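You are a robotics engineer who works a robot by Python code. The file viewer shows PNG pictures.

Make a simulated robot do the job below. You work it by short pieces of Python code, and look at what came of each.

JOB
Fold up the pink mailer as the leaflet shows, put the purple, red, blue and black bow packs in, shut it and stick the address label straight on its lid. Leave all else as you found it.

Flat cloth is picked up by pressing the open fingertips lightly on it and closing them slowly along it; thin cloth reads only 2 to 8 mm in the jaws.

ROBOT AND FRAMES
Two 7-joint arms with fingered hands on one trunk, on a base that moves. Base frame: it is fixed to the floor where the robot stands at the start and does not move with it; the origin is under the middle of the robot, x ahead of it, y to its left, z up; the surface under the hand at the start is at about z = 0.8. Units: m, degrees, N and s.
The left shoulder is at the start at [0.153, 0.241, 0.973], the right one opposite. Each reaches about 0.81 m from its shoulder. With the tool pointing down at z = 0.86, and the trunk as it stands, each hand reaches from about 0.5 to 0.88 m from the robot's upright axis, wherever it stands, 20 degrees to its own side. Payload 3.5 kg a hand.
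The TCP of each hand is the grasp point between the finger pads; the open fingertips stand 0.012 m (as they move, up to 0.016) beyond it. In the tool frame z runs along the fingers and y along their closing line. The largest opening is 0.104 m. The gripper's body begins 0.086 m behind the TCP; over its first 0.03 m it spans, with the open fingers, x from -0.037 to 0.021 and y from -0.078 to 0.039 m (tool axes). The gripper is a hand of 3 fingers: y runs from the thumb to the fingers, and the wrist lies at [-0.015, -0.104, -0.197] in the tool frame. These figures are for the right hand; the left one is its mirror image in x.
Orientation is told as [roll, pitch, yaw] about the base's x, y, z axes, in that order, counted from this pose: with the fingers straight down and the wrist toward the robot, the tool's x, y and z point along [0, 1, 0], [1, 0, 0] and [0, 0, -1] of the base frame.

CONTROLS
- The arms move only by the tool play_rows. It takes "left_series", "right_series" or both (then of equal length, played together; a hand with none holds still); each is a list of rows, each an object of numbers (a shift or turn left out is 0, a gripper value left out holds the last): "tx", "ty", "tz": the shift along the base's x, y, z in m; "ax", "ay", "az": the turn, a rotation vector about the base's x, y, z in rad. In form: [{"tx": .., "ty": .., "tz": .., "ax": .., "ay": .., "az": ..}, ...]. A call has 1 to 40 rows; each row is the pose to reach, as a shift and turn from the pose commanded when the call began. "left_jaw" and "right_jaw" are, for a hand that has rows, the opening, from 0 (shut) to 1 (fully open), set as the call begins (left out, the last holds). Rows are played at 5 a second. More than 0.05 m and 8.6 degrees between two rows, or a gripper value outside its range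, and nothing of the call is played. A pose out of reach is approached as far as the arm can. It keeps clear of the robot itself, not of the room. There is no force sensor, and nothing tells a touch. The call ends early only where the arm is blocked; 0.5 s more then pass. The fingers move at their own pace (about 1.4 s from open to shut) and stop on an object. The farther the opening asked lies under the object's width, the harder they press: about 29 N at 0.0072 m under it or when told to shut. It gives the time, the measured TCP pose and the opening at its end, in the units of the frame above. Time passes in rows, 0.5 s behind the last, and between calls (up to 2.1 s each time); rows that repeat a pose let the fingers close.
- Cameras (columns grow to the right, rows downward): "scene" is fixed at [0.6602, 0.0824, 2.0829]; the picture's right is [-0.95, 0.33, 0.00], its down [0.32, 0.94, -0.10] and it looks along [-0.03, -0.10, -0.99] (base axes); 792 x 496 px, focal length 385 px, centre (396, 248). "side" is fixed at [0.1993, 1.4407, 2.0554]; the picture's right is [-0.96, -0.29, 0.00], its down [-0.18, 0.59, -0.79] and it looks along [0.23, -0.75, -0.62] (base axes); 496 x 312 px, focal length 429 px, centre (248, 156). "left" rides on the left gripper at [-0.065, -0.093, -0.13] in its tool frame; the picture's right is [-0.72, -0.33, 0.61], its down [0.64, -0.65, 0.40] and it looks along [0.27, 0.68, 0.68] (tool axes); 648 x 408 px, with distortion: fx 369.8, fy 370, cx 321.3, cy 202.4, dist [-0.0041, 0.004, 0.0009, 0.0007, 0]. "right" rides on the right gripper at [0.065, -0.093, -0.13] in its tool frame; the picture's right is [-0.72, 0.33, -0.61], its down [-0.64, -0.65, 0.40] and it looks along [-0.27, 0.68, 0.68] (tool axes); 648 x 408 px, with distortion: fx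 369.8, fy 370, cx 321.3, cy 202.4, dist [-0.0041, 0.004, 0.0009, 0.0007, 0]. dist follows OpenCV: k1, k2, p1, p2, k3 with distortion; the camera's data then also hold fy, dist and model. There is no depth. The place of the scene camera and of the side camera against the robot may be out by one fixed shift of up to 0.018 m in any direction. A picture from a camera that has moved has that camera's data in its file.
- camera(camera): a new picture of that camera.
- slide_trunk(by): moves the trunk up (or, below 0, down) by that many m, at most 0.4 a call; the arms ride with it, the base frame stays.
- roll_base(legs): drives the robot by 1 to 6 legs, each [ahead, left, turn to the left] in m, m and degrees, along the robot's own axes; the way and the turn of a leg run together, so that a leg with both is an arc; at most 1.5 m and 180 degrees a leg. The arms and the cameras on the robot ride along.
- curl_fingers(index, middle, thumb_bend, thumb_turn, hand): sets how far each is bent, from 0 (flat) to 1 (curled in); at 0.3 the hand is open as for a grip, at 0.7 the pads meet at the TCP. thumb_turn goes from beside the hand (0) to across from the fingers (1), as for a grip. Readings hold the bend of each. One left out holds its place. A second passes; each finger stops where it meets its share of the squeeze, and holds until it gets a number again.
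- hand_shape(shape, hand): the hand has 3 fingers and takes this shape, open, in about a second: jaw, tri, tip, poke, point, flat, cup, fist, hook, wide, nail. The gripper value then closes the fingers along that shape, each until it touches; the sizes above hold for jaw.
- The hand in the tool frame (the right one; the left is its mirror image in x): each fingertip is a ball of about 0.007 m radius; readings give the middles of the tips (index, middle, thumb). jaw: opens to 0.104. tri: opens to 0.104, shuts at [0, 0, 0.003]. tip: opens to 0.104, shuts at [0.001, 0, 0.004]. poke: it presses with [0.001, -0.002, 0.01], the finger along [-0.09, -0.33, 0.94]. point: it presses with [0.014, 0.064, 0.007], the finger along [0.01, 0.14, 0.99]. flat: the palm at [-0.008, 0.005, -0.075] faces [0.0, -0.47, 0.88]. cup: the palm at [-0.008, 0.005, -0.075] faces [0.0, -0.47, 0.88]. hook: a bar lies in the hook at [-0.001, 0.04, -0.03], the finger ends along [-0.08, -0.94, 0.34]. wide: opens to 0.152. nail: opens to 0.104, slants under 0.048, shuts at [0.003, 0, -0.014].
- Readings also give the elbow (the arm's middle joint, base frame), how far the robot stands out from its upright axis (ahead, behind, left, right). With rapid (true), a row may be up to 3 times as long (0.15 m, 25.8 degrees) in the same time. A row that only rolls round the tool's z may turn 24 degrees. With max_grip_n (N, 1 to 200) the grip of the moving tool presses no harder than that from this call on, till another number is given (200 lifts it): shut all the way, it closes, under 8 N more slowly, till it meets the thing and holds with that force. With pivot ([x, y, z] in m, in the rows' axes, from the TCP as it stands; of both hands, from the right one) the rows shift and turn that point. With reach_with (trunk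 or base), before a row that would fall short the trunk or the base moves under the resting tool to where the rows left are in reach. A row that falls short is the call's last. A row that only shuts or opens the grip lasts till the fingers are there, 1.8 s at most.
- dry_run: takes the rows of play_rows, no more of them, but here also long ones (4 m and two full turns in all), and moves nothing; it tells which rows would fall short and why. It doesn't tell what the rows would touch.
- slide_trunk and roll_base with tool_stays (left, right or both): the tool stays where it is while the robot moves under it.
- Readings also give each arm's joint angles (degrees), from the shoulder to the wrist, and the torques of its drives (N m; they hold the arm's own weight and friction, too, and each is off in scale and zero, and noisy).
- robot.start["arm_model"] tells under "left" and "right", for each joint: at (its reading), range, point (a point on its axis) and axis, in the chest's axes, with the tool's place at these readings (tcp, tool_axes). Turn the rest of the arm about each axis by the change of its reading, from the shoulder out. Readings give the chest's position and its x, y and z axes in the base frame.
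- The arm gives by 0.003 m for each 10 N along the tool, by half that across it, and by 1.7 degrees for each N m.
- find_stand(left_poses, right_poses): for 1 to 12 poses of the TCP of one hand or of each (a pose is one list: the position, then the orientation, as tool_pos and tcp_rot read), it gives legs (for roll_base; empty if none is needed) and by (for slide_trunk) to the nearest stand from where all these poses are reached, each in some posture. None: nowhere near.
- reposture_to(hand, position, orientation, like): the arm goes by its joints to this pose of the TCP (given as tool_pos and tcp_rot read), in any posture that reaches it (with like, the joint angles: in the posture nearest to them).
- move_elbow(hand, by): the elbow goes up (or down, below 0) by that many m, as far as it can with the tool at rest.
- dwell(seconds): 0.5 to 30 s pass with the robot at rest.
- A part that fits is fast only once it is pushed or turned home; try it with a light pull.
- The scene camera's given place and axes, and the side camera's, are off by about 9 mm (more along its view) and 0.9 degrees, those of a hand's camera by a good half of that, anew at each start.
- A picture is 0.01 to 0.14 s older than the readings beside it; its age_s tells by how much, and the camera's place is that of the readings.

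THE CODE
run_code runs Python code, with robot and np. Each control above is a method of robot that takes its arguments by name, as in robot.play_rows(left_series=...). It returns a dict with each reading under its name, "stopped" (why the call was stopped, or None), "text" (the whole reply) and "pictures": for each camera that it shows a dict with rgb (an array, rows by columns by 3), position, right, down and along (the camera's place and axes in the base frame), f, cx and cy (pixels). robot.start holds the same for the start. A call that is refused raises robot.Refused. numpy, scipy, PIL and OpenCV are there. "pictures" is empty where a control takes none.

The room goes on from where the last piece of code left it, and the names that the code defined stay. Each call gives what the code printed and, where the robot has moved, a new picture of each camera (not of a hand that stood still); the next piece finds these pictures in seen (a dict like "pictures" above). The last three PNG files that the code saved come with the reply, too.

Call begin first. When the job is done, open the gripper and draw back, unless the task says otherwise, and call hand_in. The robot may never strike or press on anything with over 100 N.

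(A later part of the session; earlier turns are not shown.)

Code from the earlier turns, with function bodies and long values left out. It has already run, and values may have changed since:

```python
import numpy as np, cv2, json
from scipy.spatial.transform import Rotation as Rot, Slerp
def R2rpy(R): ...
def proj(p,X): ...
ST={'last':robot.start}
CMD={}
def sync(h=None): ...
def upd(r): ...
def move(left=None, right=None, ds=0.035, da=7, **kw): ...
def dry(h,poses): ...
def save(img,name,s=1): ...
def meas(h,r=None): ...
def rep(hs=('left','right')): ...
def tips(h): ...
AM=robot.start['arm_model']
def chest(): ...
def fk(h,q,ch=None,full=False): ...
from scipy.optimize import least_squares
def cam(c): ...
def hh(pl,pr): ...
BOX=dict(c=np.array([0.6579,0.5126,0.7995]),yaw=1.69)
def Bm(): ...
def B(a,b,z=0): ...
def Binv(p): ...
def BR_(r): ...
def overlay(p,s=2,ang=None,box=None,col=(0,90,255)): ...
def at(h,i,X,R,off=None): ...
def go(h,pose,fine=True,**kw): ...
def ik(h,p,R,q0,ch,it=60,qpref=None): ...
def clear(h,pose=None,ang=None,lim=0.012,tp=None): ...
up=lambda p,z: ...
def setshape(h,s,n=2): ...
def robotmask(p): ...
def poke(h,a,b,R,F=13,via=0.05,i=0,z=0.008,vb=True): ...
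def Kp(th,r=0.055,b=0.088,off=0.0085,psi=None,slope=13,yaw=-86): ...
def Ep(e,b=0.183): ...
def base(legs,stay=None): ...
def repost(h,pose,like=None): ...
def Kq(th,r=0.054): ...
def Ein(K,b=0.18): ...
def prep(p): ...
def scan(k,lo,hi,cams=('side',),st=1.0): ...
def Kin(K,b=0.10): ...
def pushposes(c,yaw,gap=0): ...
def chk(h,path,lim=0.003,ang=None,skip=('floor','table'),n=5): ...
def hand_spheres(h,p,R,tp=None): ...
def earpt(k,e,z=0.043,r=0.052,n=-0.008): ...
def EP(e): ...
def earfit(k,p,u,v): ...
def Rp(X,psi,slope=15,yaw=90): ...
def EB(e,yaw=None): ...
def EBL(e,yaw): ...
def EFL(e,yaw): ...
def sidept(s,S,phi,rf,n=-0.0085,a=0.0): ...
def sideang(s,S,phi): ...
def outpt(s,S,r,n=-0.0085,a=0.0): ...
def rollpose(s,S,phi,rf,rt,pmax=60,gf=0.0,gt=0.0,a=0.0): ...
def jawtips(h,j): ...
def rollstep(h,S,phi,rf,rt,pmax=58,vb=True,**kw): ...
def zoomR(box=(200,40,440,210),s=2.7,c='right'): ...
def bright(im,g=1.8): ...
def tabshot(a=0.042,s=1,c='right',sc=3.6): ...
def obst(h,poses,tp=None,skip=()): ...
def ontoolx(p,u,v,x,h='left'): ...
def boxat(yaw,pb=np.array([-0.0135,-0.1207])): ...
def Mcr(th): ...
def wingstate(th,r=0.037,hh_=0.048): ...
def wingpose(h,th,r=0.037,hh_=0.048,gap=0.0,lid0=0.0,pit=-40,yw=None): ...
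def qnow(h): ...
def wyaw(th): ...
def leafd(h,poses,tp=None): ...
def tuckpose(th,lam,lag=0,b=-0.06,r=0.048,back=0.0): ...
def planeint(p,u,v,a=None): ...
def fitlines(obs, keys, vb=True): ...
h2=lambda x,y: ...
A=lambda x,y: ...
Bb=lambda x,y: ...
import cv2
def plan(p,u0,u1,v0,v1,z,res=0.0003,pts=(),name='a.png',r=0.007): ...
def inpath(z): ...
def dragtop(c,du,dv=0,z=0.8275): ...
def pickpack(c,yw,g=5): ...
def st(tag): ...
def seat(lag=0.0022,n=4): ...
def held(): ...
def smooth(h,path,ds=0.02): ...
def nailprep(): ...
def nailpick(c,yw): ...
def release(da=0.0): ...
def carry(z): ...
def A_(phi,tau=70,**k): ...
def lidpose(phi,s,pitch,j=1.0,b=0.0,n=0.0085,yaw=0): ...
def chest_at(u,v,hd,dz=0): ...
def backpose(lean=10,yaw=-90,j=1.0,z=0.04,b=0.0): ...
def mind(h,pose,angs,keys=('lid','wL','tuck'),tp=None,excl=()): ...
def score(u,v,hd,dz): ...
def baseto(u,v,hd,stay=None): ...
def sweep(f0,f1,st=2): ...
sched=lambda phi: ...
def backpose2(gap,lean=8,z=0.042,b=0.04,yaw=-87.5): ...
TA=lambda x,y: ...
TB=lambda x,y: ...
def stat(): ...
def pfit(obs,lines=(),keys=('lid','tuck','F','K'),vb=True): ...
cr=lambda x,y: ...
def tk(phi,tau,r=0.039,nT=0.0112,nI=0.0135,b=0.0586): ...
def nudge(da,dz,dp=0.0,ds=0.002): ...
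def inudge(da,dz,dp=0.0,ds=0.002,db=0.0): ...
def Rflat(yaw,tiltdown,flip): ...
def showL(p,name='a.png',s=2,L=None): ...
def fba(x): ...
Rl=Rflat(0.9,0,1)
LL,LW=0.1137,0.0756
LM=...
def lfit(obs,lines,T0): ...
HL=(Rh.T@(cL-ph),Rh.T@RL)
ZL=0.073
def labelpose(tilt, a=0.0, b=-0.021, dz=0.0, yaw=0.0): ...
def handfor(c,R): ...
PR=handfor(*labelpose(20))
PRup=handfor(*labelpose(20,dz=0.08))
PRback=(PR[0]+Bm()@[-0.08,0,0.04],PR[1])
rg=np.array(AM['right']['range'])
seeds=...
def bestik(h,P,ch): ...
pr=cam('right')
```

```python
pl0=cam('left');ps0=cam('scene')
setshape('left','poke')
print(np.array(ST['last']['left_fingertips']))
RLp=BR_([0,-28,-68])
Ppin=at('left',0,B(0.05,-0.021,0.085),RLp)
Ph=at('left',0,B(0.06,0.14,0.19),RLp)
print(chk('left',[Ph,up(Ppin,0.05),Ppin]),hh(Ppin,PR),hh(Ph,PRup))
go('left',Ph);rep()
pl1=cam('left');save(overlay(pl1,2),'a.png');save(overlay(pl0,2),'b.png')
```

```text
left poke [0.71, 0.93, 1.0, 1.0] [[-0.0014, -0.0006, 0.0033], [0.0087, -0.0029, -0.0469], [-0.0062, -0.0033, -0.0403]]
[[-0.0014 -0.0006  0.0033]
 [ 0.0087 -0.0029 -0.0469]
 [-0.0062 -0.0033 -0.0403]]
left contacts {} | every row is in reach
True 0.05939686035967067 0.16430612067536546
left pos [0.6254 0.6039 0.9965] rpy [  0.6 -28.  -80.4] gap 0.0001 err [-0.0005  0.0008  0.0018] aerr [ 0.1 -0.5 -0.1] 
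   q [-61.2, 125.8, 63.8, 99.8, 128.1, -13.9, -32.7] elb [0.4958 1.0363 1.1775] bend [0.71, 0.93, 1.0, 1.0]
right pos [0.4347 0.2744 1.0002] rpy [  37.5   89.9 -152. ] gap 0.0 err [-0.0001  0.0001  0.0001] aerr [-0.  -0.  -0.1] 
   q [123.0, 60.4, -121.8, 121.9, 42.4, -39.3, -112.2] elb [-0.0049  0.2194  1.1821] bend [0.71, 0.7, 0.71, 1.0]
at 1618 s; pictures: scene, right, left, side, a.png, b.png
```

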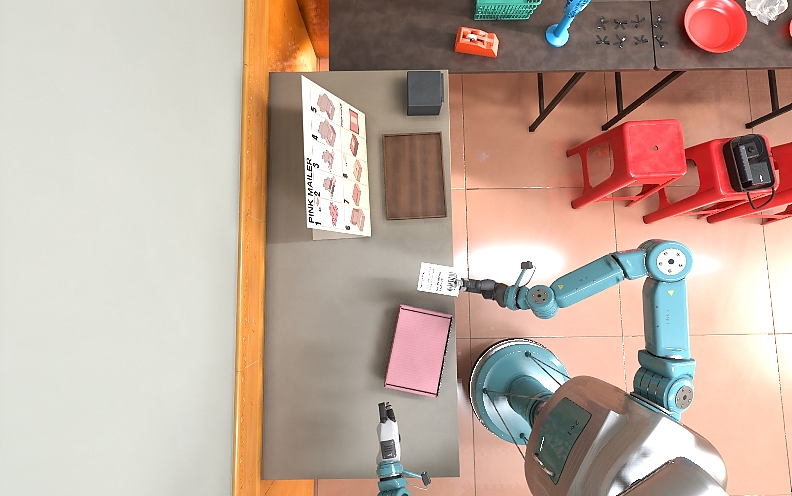

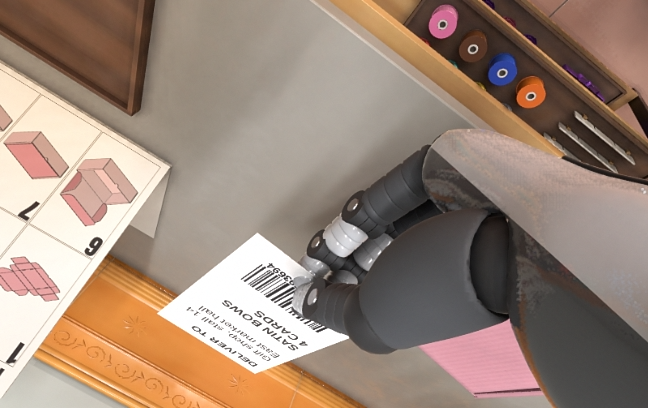

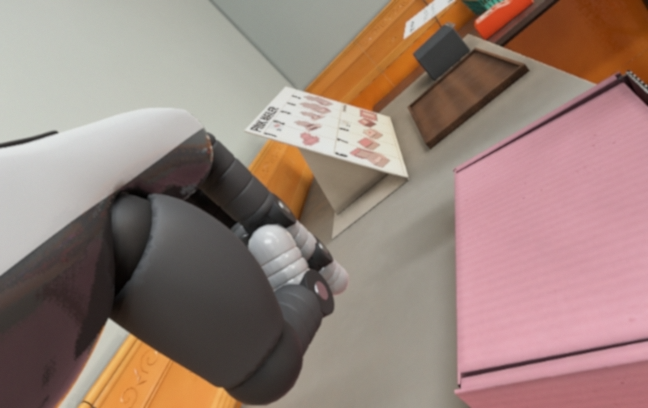

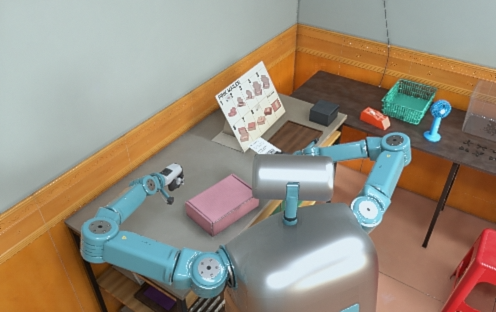

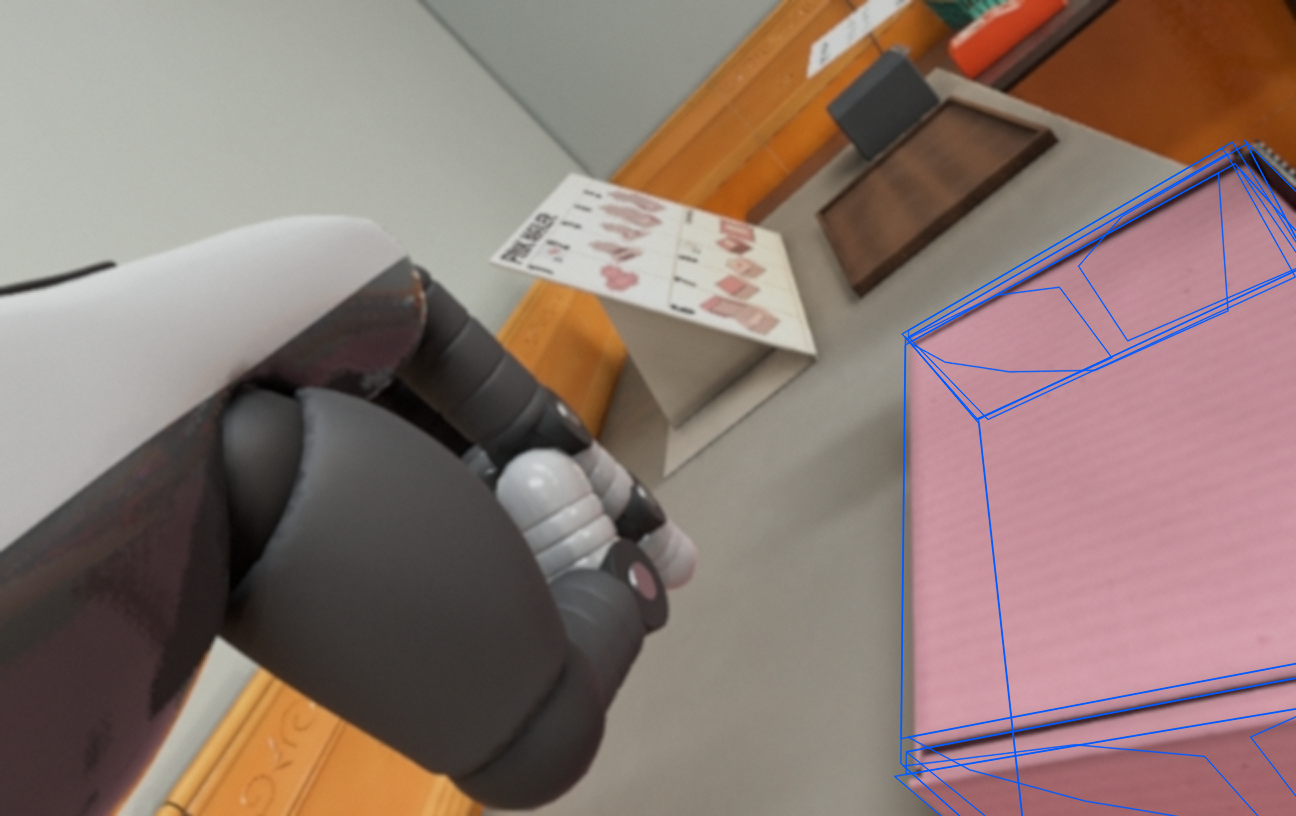

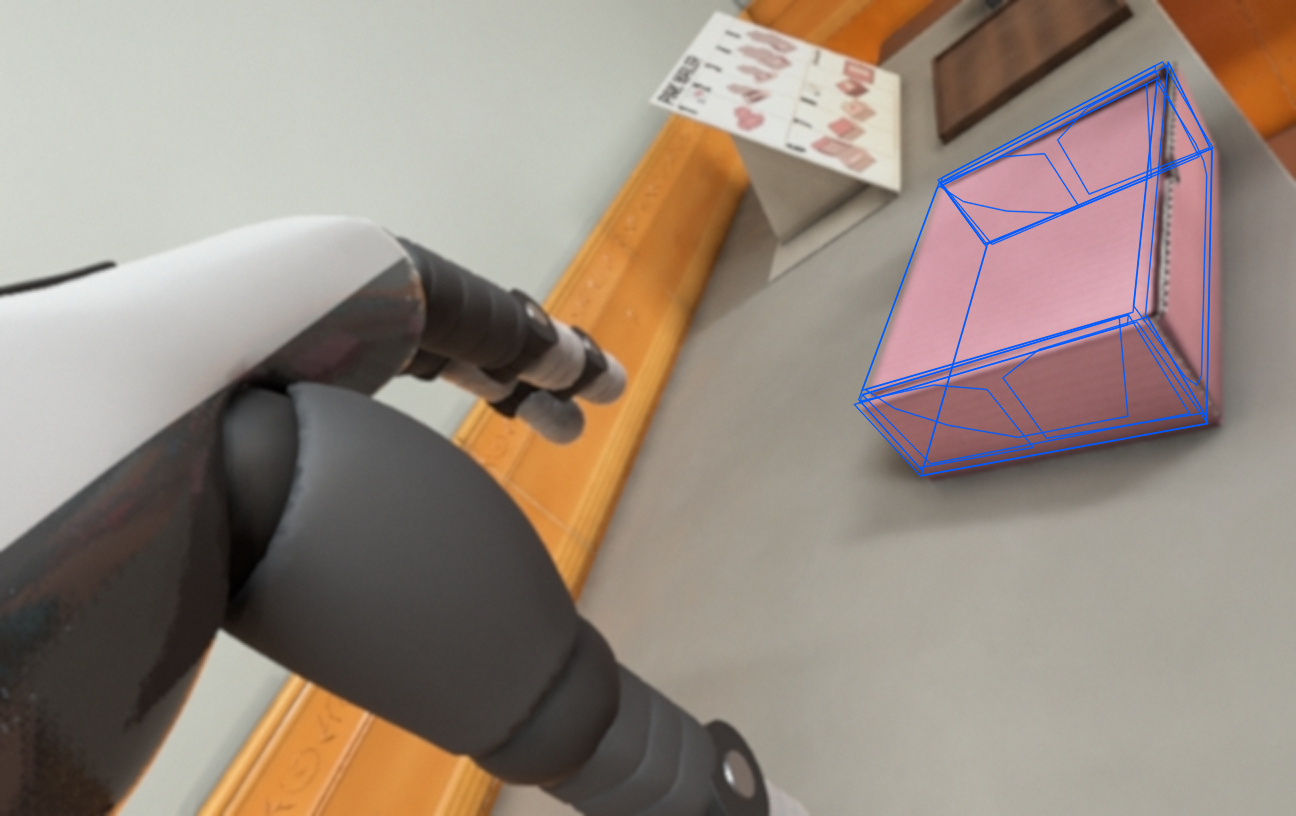

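```python
from scipy.ndimage import map_coordinates
def ledges(p,T,edges,w=6,thr=12):
    g=cv2.GaussianBlur(p['rgb'].min(2).astype(np.float32),(0,0),0.7);c,R=T;out=[]
    cc=proj(p,c)[0]
    for k1,k2,s0,s1 in edges:
        for s in np.linspace(s0,s1,14):
            X=c+R@(LM[k1]*(1-s)+LM[k2]*s);a,b=proj(p,np.array([X,X+R@(LM[k2]-LM[k1])*0.01]));d=(b-a)/np.linalg.norm(b-a);n=np.array([-d[1],d[0]])
            if n@(a-cc)<0: n=-n
            t=np.arange(-w,w+.01,0.25);P=a+t[:,None]*n
            if P.min()<1 or P[:,0].max()>g.shape[1]-2 or P[:,1].max()>g.shape[0]-2: continue
            v=map_coordinates(g,[P[:,1],P[:,0]],order=1);dv=-(v[4:]-v[:-4]);i=dv.argmax()
            if dv[i]<thr or i<2 or i>len(dv)-3 or v[max(i-2,0)]<170: continue
            lo,hi=max(i-4,0),min(i+5,len(dv));ww=np.maximum(dv[lo:hi]-0.5*dv[i],0);tt=(t[2:-2][lo:hi]*ww).sum()/ww.sum()
            out.append((p,k1,k2,a+tt*n))
    return out
ER=[('nr','fr',0.05,0.95),('fr','fl',0.05,0.95),('fl','nl',0.05,0.6),('nr','nl',0.04,0.3)]
def ltrack(ps,T,vb=True):
    for w in (9,4,2.5):
        ln=sum([ledges(p,T,E,w) for p,E in ps],[])
        def TT(x): return T[0]+x[:3]/1000,Rot.from_rotvec(np.radians(x[3:])).as_matrix()@T[1]
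        def f(x):
            c,R=TT(x);r=[]
            for p,k1,k2,uv in ln:
                a,b=proj(p,np.array([c+R@LM[k1],c+R@LM[k2]]));d=(b-a)/np.linalg.norm(b-a);e=uv-a;r.append(d[0]*e[1]-d[1]*e[0])
            return np.r_[r,x[:3]*0.02,x[3:]*0.01]
        s=least_squares(f,np.zeros(6),loss='soft_l1',f_scale=0.4);T=TT(s.x)
    if vb: print('label n',len(ln),'rms %.2f'%np.sqrt(np.mean(s.fun[:-6]**2)))
    return T,ln
def inhand(p=None):
    global HL
    p=p or cam('right');ph,Rh=meas('right');T,ln=ltrack([(p,ER)],(ph+Rh@HL[0],Rh@HL[1]))
    HL=(Rh.T@(T[0]-ph),Rh.T@T[1]);Rf=Rflat(0,0,1)
    print('t',ST['last']['time'],'in hand',(Rf@HL[0]).round(4),Rot.from_matrix(Rf@HL[1]).as_euler('xyz',degrees=True).round(2),'thumb',((tips('right')[2]-T[0])@T[1]).round(4))
    return T,ln,p
Rf=Rflat(0,0,1);print('before',(Rf@HL[0]).round(4),Rot.from_matrix(Rf@HL[1]).as_euler('xyz',degrees=True).round(2))
T,ln,p=inhand(pr);T,ln,p=inhand()
im=cv2.resize(p['rgb'],None,fx=4,fy=4,interpolation=cv2.INTER_CUBIC)
for _,_,_,uv in ln: cv2.circle(im,tuple(((uv+0.5)*4-0.5).round().astype(int).tolist()),3,(255,0,0),1)
save(im[860:1560,560:1500],'a.png')
```

```text
before [0.047  0.0011 0.0078] [ 0.2  -5.47  2.33]
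label n 56 rms 0.07
t 1618.0 in hand [ 0.049  -0.001   0.0084] [-1.21 -5.87  0.68] thumb [-0.0468  0.0016  0.0008]
label n 56 rms 0.08
t 1618.0 in hand [ 0.0487 -0.0014  0.0085] [-1.87 -5.91  0.36] thumb [-0.0465  0.0018  0.0007]
at 1618 s; pictures: a.png
```

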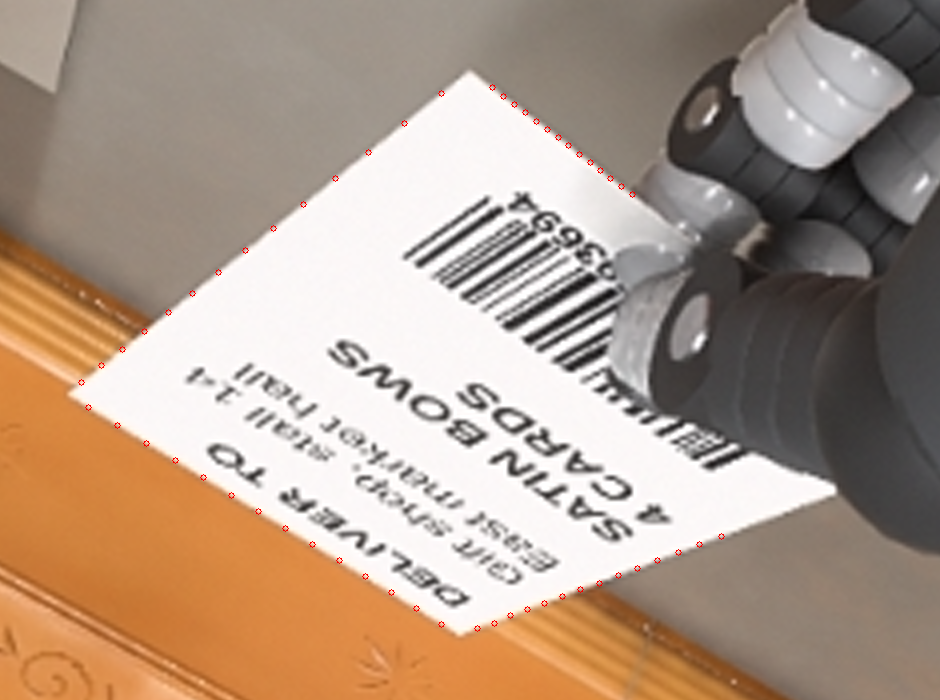

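```python
TL=18
P1=handfor(*labelpose(TL,dz=0.085,b=-0.10));P2=handfor(*labelpose(TL,dz=0.04));P3=handfor(*labelpose(TL,dz=0.0))
print(chk('right',[P1,P2,P3]),hh(CMD['left'],P2))
move(right=[P1],ds=0.025,da=5);smooth('right',[P2],ds=0.02);rep()
T,ln,prh=inhand();plh=cam('left')
def showT(p,T,s=2):
    im=cv2.resize(p['rgb'],None,fx=s,fy=s,interpolation=cv2.INTER_CUBIC)
    for k in LM: cv2.circle(im,tuple(((proj(p,T[0]+T[1]@LM[k])[0]+0.5)*s-0.5).round().astype(int).tolist()),4,(255,0,0),1)
    return im
save(showT(prh,T),'a.png');save(showT(plh,T),'b.png')
```

```text
right contacts {} | every row is in reach
True 0.17432667834957366
left pos [0.6274 0.6037 0.9949] rpy [  0.7 -28.  -80.3] gap 0.0001 err [0.0016 0.0007 0.0002] aerr [ 0.1 -0.6  0. ] 
   q [-62.5, 126.0, 64.4, 99.3, 128.3, -13.8, -33.5] elb [0.497  1.038  1.1801] bend [0.71, 0.93, 1.0, 1.0]
right pos [0.4882 0.4674 0.9436] rpy [ -4.   65.8 163.6] gap 0.0 err [-0.0005 -0.0006 -0.0004] aerr [0.1 0.2 0.2] 
   q [120.3, 18.9, -115.0, 109.5, 71.4, -57.7, -97.9] elb [0.1833 0.3168 1.2203] bend [0.71, 0.71, 0.71, 1.0]
label n 55 rms 0.06
t 1621.1 in hand [0.0477 0.0003 0.0075] [-0.8  -6.15  0.32] thumb [-0.0449 -0.0014  0.0039]
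at 1621 s; pictures: scene, right, side, a.png, b.png
```

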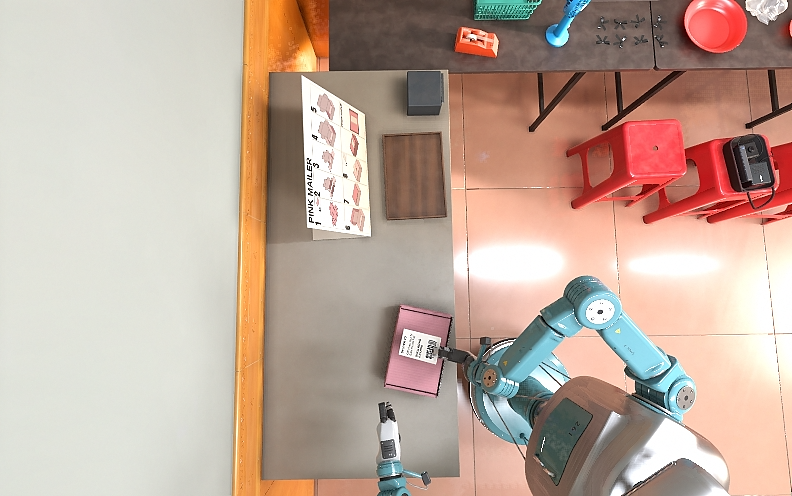

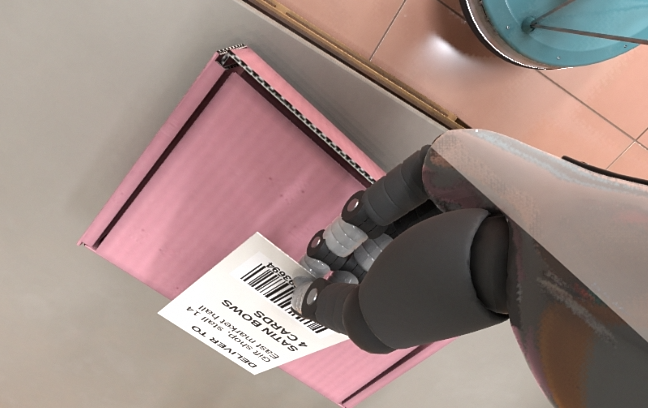

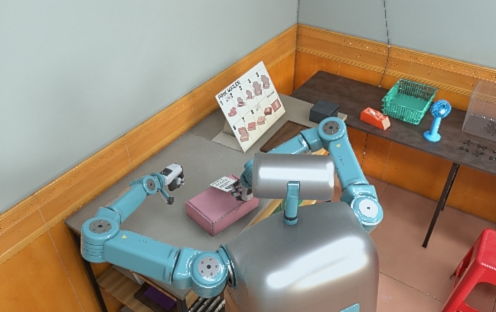

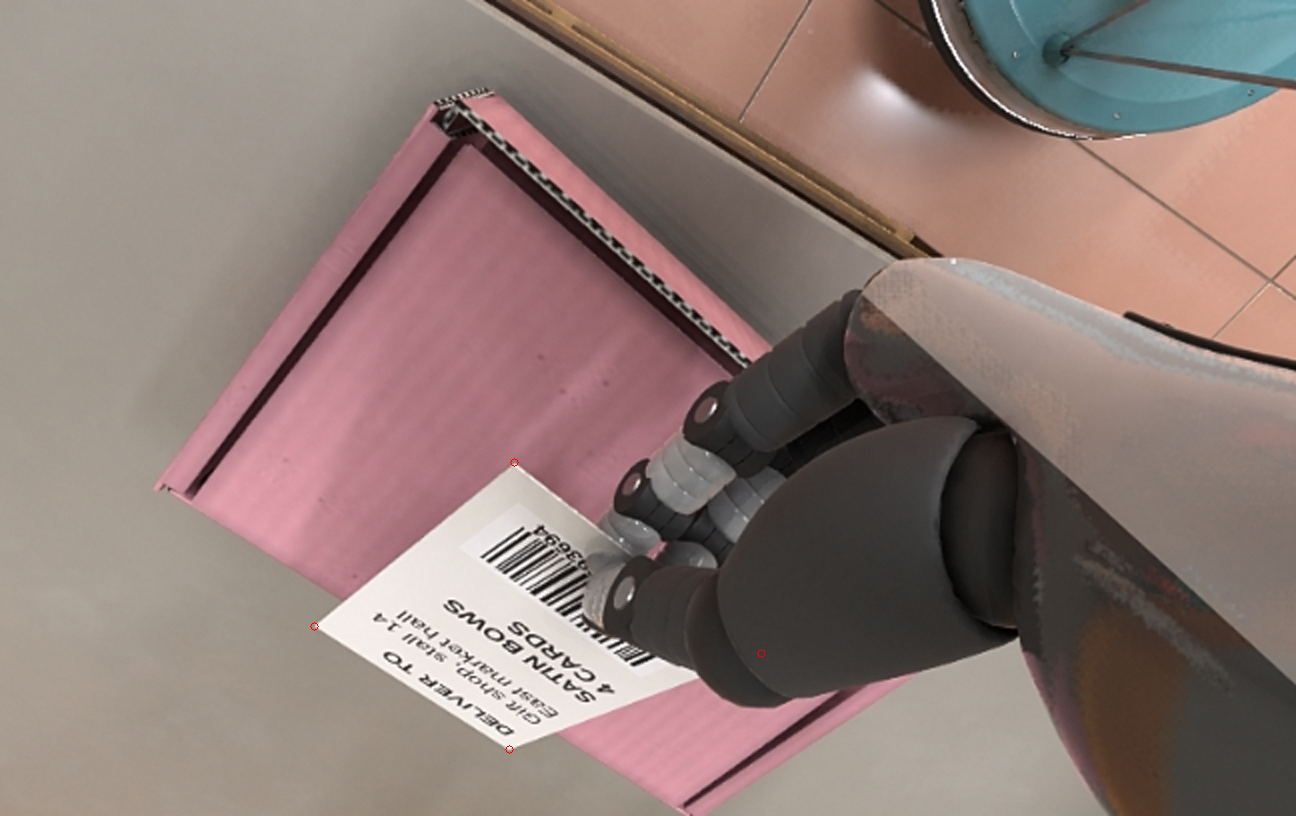

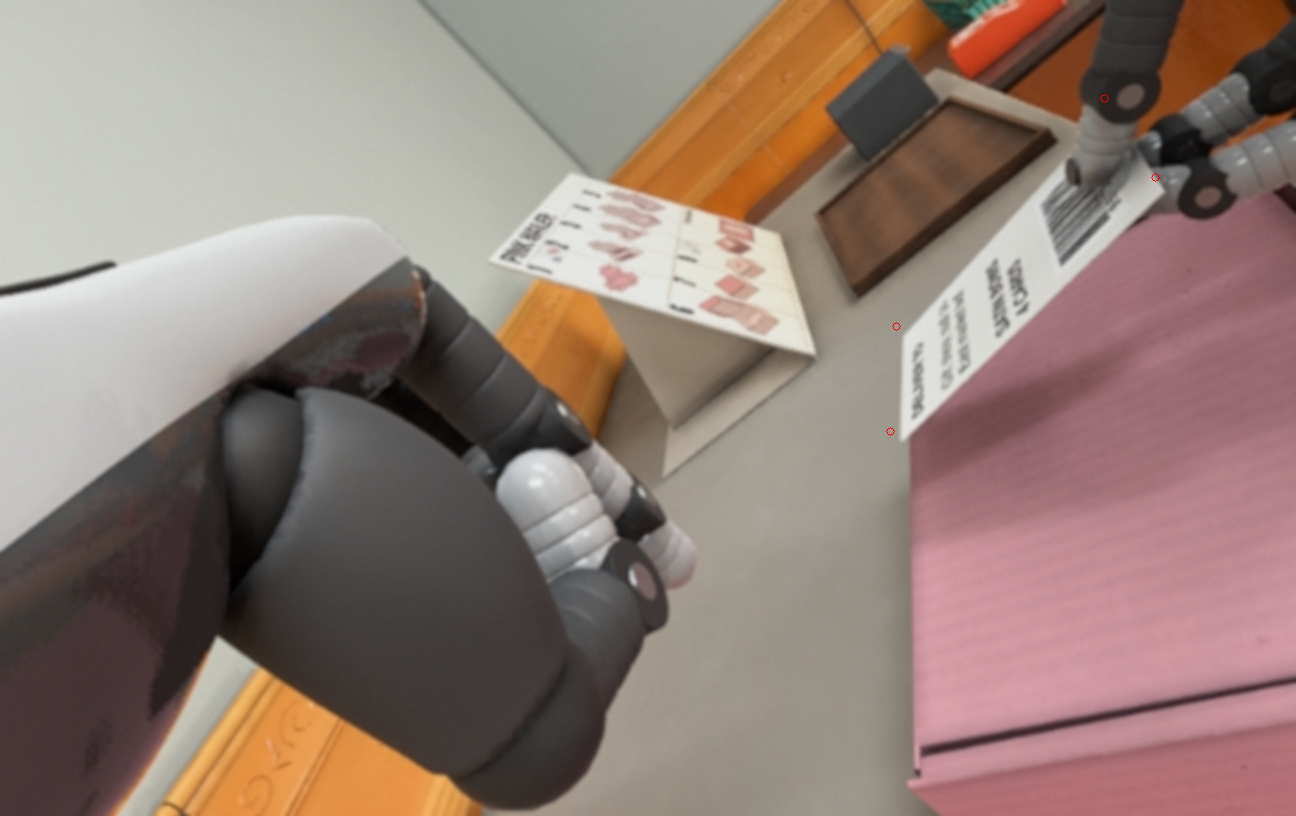

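```python
def bplan(p,z=ZL,res=0.00035,ar=0.1,br=0.145,grid=True,pts=()):
    na,nb=int(2*ar/res),int(2*br/res);a=ar-np.arange(na)*res;b=br-np.arange(nb)*res
    A,Bb=np.meshgrid(a,b,indexing='ij');X=BOX['c']+np.c_[A.ravel(),Bb.ravel(),np.full(A.size,z)]@Bm().T
    uv=proj(p,X).astype(np.float32);im=cv2.remap(p['rgb'],uv[:,0].reshape(na,nb),uv[:,1].reshape(na,nb),cv2.INTER_CUBIC)
    px=lambda a_,b_:(int(round((br-b_)/res)),int(round((ar-a_)/res)))
    if grid:
        for b_ in (-0.126,-0.1125,0.1125,0.126):
            for a_ in np.arange(-0.08,0.081,0.01): cv2.circle(im,px(a_,b_),1,(0,255,0),-1)
        for a_ in (-0.081,0.081):
            for b_ in np.arange(-0.12,0.121,0.01): cv2.circle(im,px(a_,b_),1,(0,255,0),-1)
        for a_,b_ in pts: cv2.circle(im,px(a_,b_),3,(255,0,0),1)
    return im
save(bplan(prh),'a.png');save(np.hstack([bplan(plh),bplan(pl0)]),'b.png');save(np.hstack([bplan(ps0),bplan(cam('scene'))]),'c.png')
```

```text
at 1621 s; pictures: a.png, b.png, c.png
```

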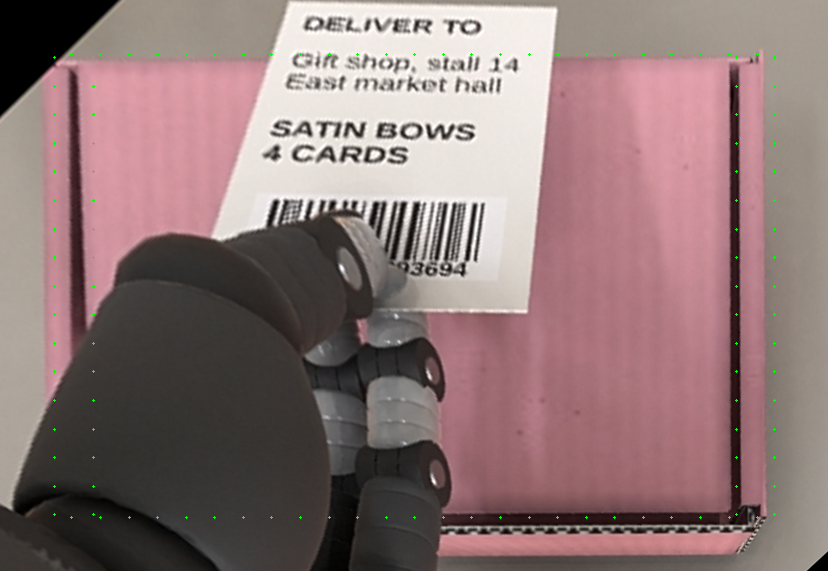

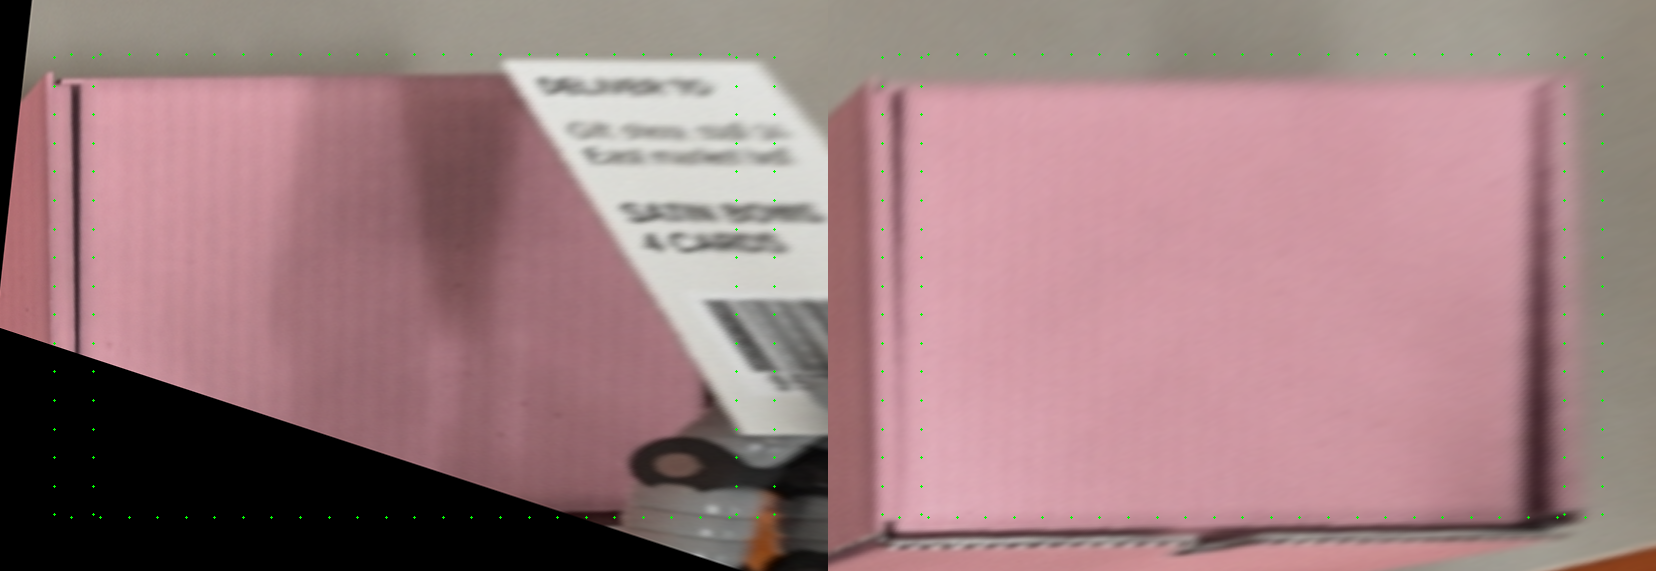

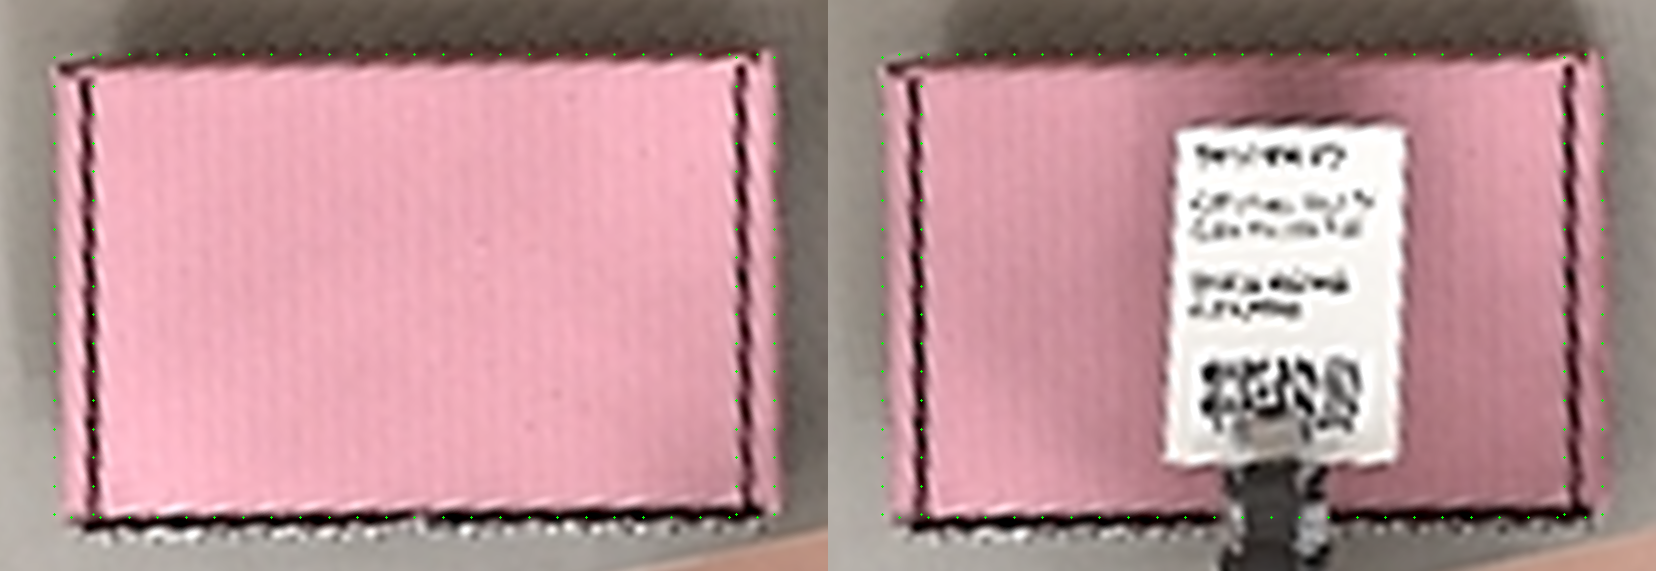

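```python
BOX['c']=BOX['c']+Bm()@[-0.002,0.003,0];BOX['yaw']=-11.4
upd(robot.move_elbow(hand='left',by=-0.10));sync('left');print(qnow('left'),ST['last']['left_elbow'])
P2=handfor(*labelpose(TL,dz=0.008))
RLp=BR_([0,-28,-68])
Pl=at('left',0,B(0.052,0.0,0.125),RLp)
print(hh(Pl,P2),hh(at('left',0,B(0.05,-0.021,0.082),RLp),handfor(*labelpose(TL))))
print(chk('left',[Pl,at('left',0,B(0.05,-0.021,0.082),RLp)]))
smooth('right',[P2],ds=0.012)
go('left',Pl);rep()
T,ln,prh=inhand();plh=cam('left')
def relL(T): 
    print('label yaw/tilt/roll vs box',Rot.from_matrix(Bm().T@T[1]).as_euler('xyz',degrees=True).round(2)[::-1],{k:Binv(T[0]+T[1]@LM[k]).round(4) for k in LM})
relL(T)
save(showT(prh,T),'a.png');save(showT(plh,T),'b.png');save(np.hstack([bplan(prh),bplan(plh)]),'c.png')
```

```text
[-66.2 125.   69.7  99.3 120.6 -16.  -27.6] [0.8003, 0.8311, 1.1682]
0.07748267304052497 0.060983806011854554
left contacts {(1, 'lid-idx'): 3.0} | left hand would fall short: row 1, 2 (row 1: joint 1, 2 at its end (1 is at the shoulder); short by 0.036 m and 0.0 degrees; another posture of the arm reaches the last pose; with reach_with the robot looks for a place from which 
False
['left hand out of reach, approached as far as the arm can: row 5 (row 5: joint 1, 2, 5 at its end (1 is at the shoulder); short by 0.033 m and 1.0 degrees)']
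left pos [0.5931 0.4992 0.9397] rpy [  0.  -28.4 -79.6] gap 0.0001 err [0. 0. 0.] aerr [0. 0. 0.] 
   q [-66.8, 146.8, 56.9, 91.6, 165.2, 3.2, -63.0] elb [0.5143 0.932  1.181 ] bend [0.71, 0.93, 1.0, 1.0]
right pos [0.4895 0.4689 0.9117] rpy [ -2.   65.6 166.2] gap 0.0 err [ 0.0011  0.0001 -0.0011] aerr [ 0.2  0.2 -0. ] 
   q [117.4, 17.2, -118.5, 108.3, 67.0, -55.1, -96.0] elb [0.1911 0.3184 1.2096] bend [0.71, 0.71, 0.71, 1.0]
Traceback (most recent call last):
  File "code281", line 9, in <module>
    go('left',Pl);rep()
    ~~^^^^^^^^^^^
  File "code15", line 46, in go
    r=move(**{h:pose},**kw)
  File "code3", line 53, in move
    return play(paths,**kw)
  File "code27", line 17, in play
    rep();raise Stop(str(r['stopped'])+str(short))
          ^^^^^^^^^^^^^^^^^^^^^^^^^^^^^^^^^^^^^^^^
Stop: None['left hand out of reach, approached as far as the arm can: row 5 (row 5: joint 1, 2, 5 at its end (1 is at the shoulder); short by 0.033 m and 1.0 degrees)']
at 1625 s; pictures: scene, right, left, side
```

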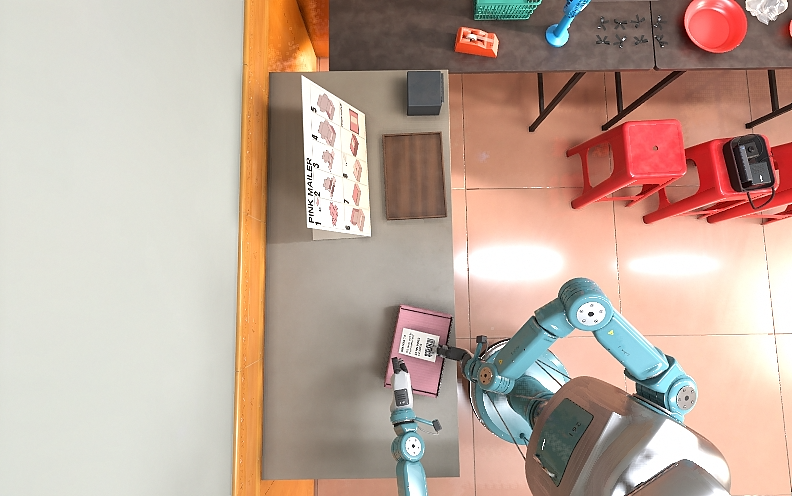

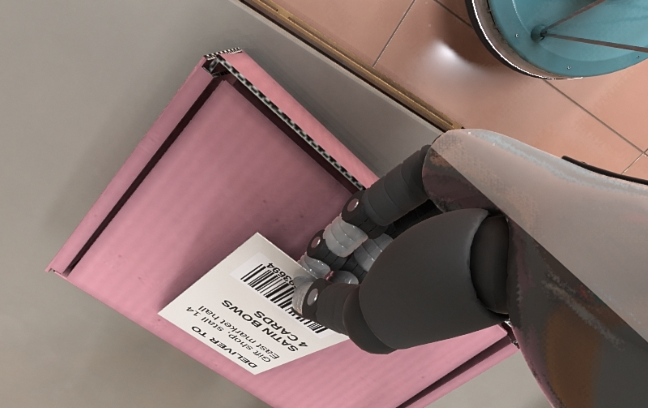

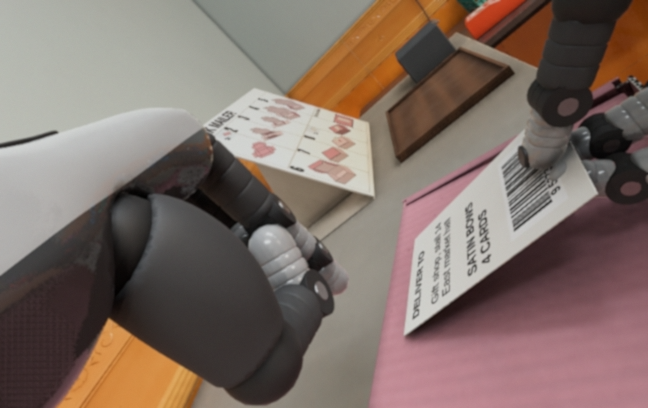

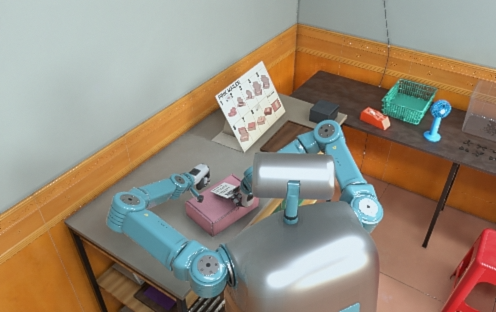

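```python
def relL(T): 
    print('label yaw/tilt/roll vs box',Rot.from_matrix(Bm().T@T[1]).as_euler('xyz',degrees=True).round(2)[::-1],{k:Binv(T[0]+T[1]@LM[k]).round(4) for k in LM})
T,ln,prh=inhand();plh=cam('left');relL(T)
save(showT(plh,T),'b.png');save(np.hstack([bplan(prh),bplan(plh)]),'c.png')
Pfar=(np.array([0.63,0.80,1.06]),RLp)
for sd in ([60,31,-48,84,63,-35,-11],[100,40,-100,90,90,-20,-20],[47,8,-18,85,57,-60,-37]):
    q,e=ik('left',*Pfar,np.array(sd,float),chest());q2_,e2=ik('left',*at('left',0,B(0.05,-0.021,0.082),RLp),q,chest());print(q.round(0),round(e,2),q2_.round(0),round(e2,2),fk('left',q2_,None,True)[2][3].round(3))
print(dry('left',[(np.array([0.61,0.62,1.0]),RLp),Pfar]))
```

```text
label n 46 rms 0.05
t 1625.0 in hand [ 0.0474 -0.0016  0.0073] [-1.17 -6.1   0.38] thumb [-0.0457  0.0012  0.0043]
label yaw/tilt/roll vs box [ 0.09 18.28 -0.13] {'fl': array([0.0573, 0.0154, 0.0793]), 'fr': array([ 0.0575, -0.0602,  0.0795]), 'nr': array([-0.0505, -0.0604,  0.1152]), 'nl': array([-0.0507,  0.0152,  0.115 ])}
[ 38.  63.   3. 104. 105. -69. -30.] 0.0 [ 59.  19. -46.  82.  57. -41. -13.] 0.01 [0.453 0.888 0.958]
[ 97.  86. -77. 104. 133. -46. -46.] 0.0 [ 75.  27. -75.  82.  64. -25.   4.] 0.01 [0.493 0.907 1.025]
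[ 41.  51.  11. 104.  95. -82. -28.] 0.01 [ 63.  22. -54.  82.  60. -36.  -8.] 0.02 [0.467 0.897 0.976]
every row is in reach
left fingertips at the last pose, as now bent (base frame): [[0.848, 0.561, 1.058], [0.863, 0.585, 1.101], [0.847, 0.584, 1.096]]
at 1625 s; pictures: scene, side, b.png, c.png
```

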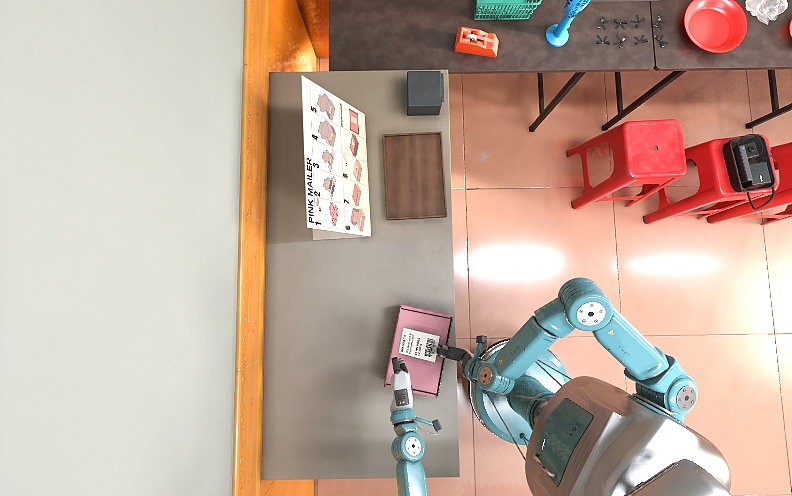

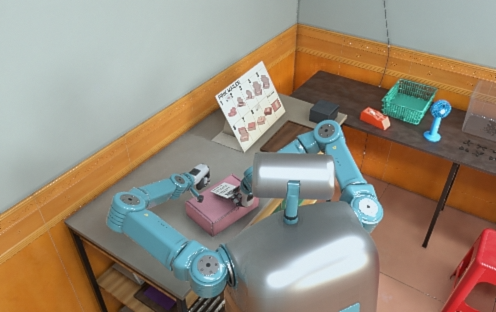

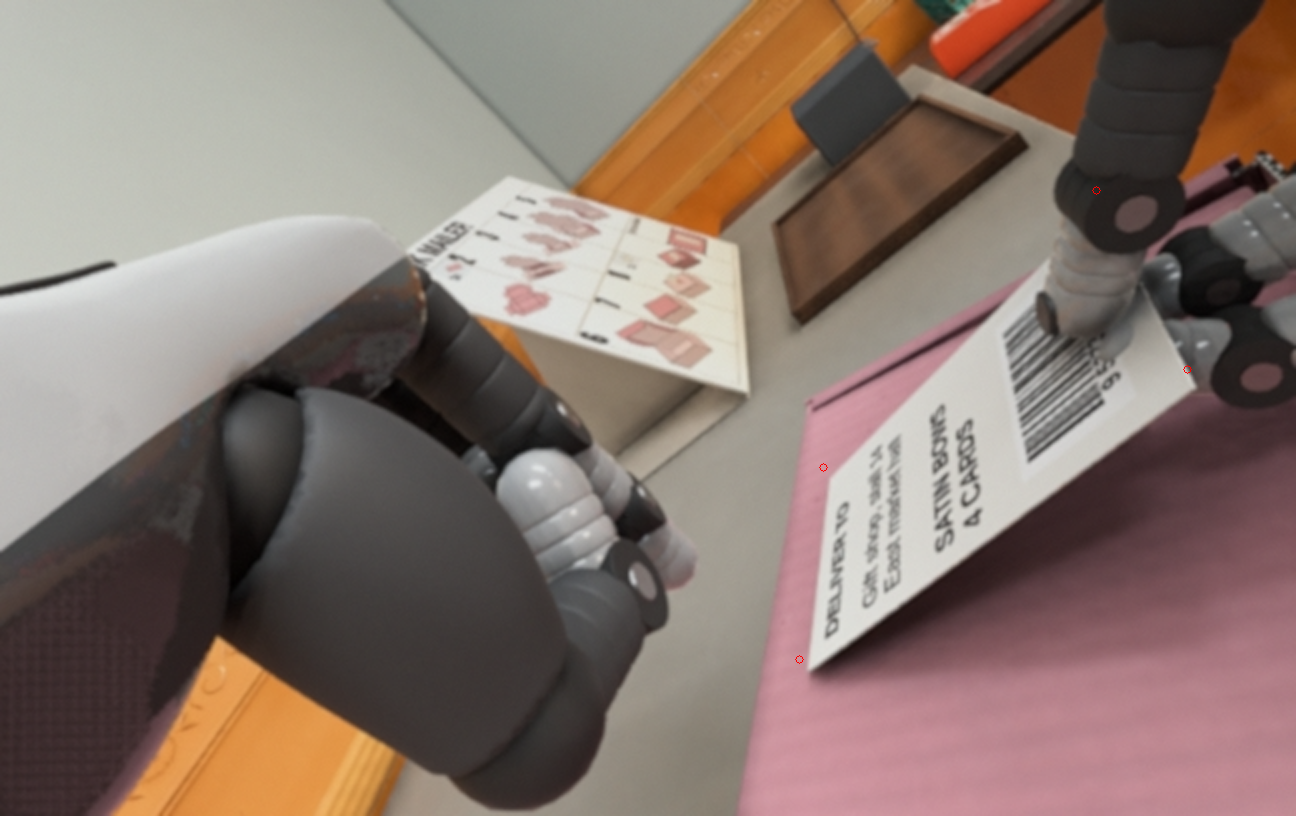

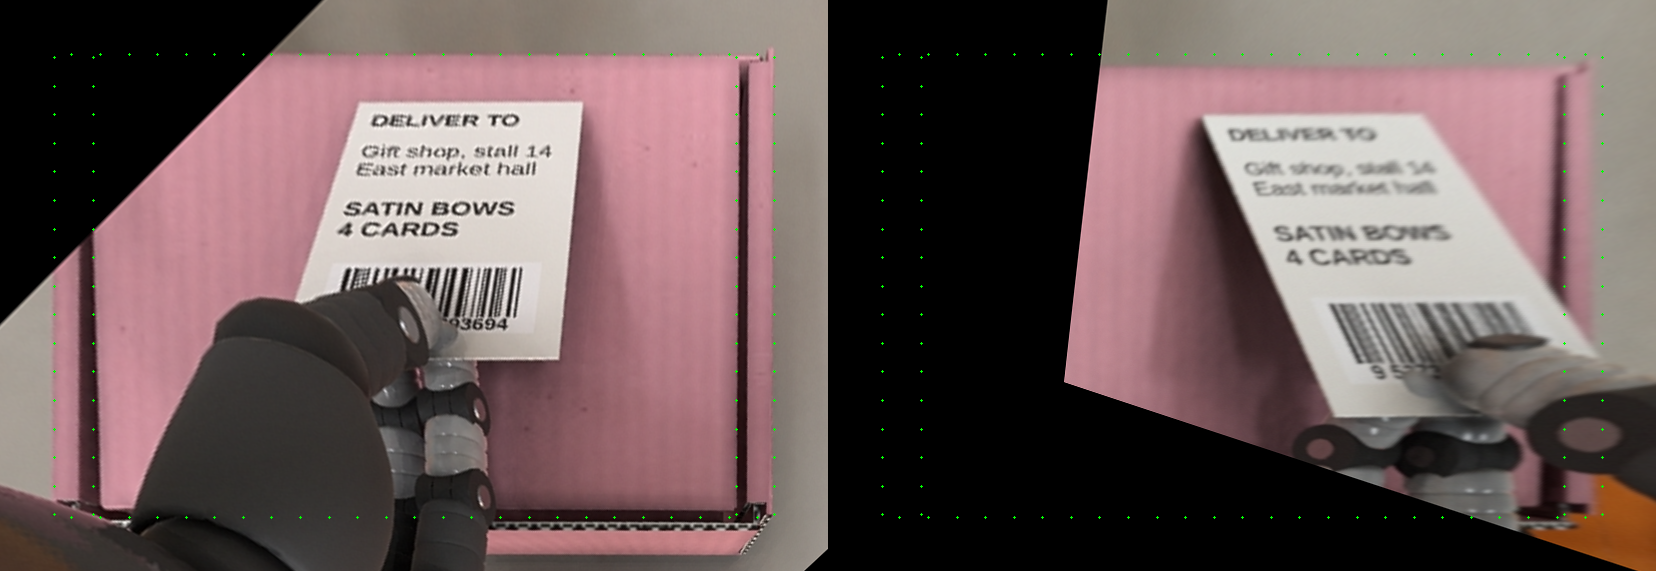

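```python
smooth('right',[up(CMD['right'],0.02)],ds=0.012)
move(left=[(np.array([0.61,0.62,1.0]),RLp),(np.array([0.62,0.85,1.10]),RLp)])
print(qnow('left'))
q,e=ik('left',*Pfar,np.array([80,70,-60,104,115,-45,-35.]),chest());print(q,e)
try:
    repost('left',(np.array([0.63,0.82,1.10]),RLp),like=q)
except Exception as ex: print('refused',ex)
rep()
Pl=at('left',0,B(0.052,0.0,0.135),RLp)
print(chk('left',[(np.array([0.61,0.62,1.0]),RLp),Pl,at('left',0,B(0.05,-0.021,0.082),RLp)]))
```

```text
[-16.6  87.6  47.  102.7 133.6 -57.7 -43.3]
[ 71.2655  84.8985 -48.5068 104.2452 129.4715 -47.9446 -42.719 ] 0.0014611938115370402
left pos [0.6304 0.8213 1.0994] rpy [ -0.1 -27.9 -79.5] gap 0.0001 err [0. 0. 0.] aerr [0. 0. 0.] 
   q [-14.0, 94.2, 45.8, 101.6, 136.8, -54.4, -41.1] elb [0.4046 1.1721 1.1363] bend [0.71, 0.93, 1.0, 1.0]
right pos [0.4893 0.4688 0.9338] rpy [ -2.   65.6 166.2] gap 0.0 err [0.0009 0.     0.001 ] aerr [ 0.2  0.2 -0. ] 
   q [127.9, 18.2, -116.9, 111.9, 75.9, -56.4, -97.8] elb [0.1858 0.3167 1.2181] bend [0.71, 0.71, 0.71, 1.0]
left contacts {(2, 'lid-idx'): 3.0} | left hand would fall short: row 2, 3 (row 2: joint 2, 5 at its end (1 is at the shoulder); short by 0.033 m and 1.0 degrees; another posture of the arm reaches the last pose; with reach_with the robot looks for a place from which 
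False
at 1632 s; pictures: scene, right, left, side
```

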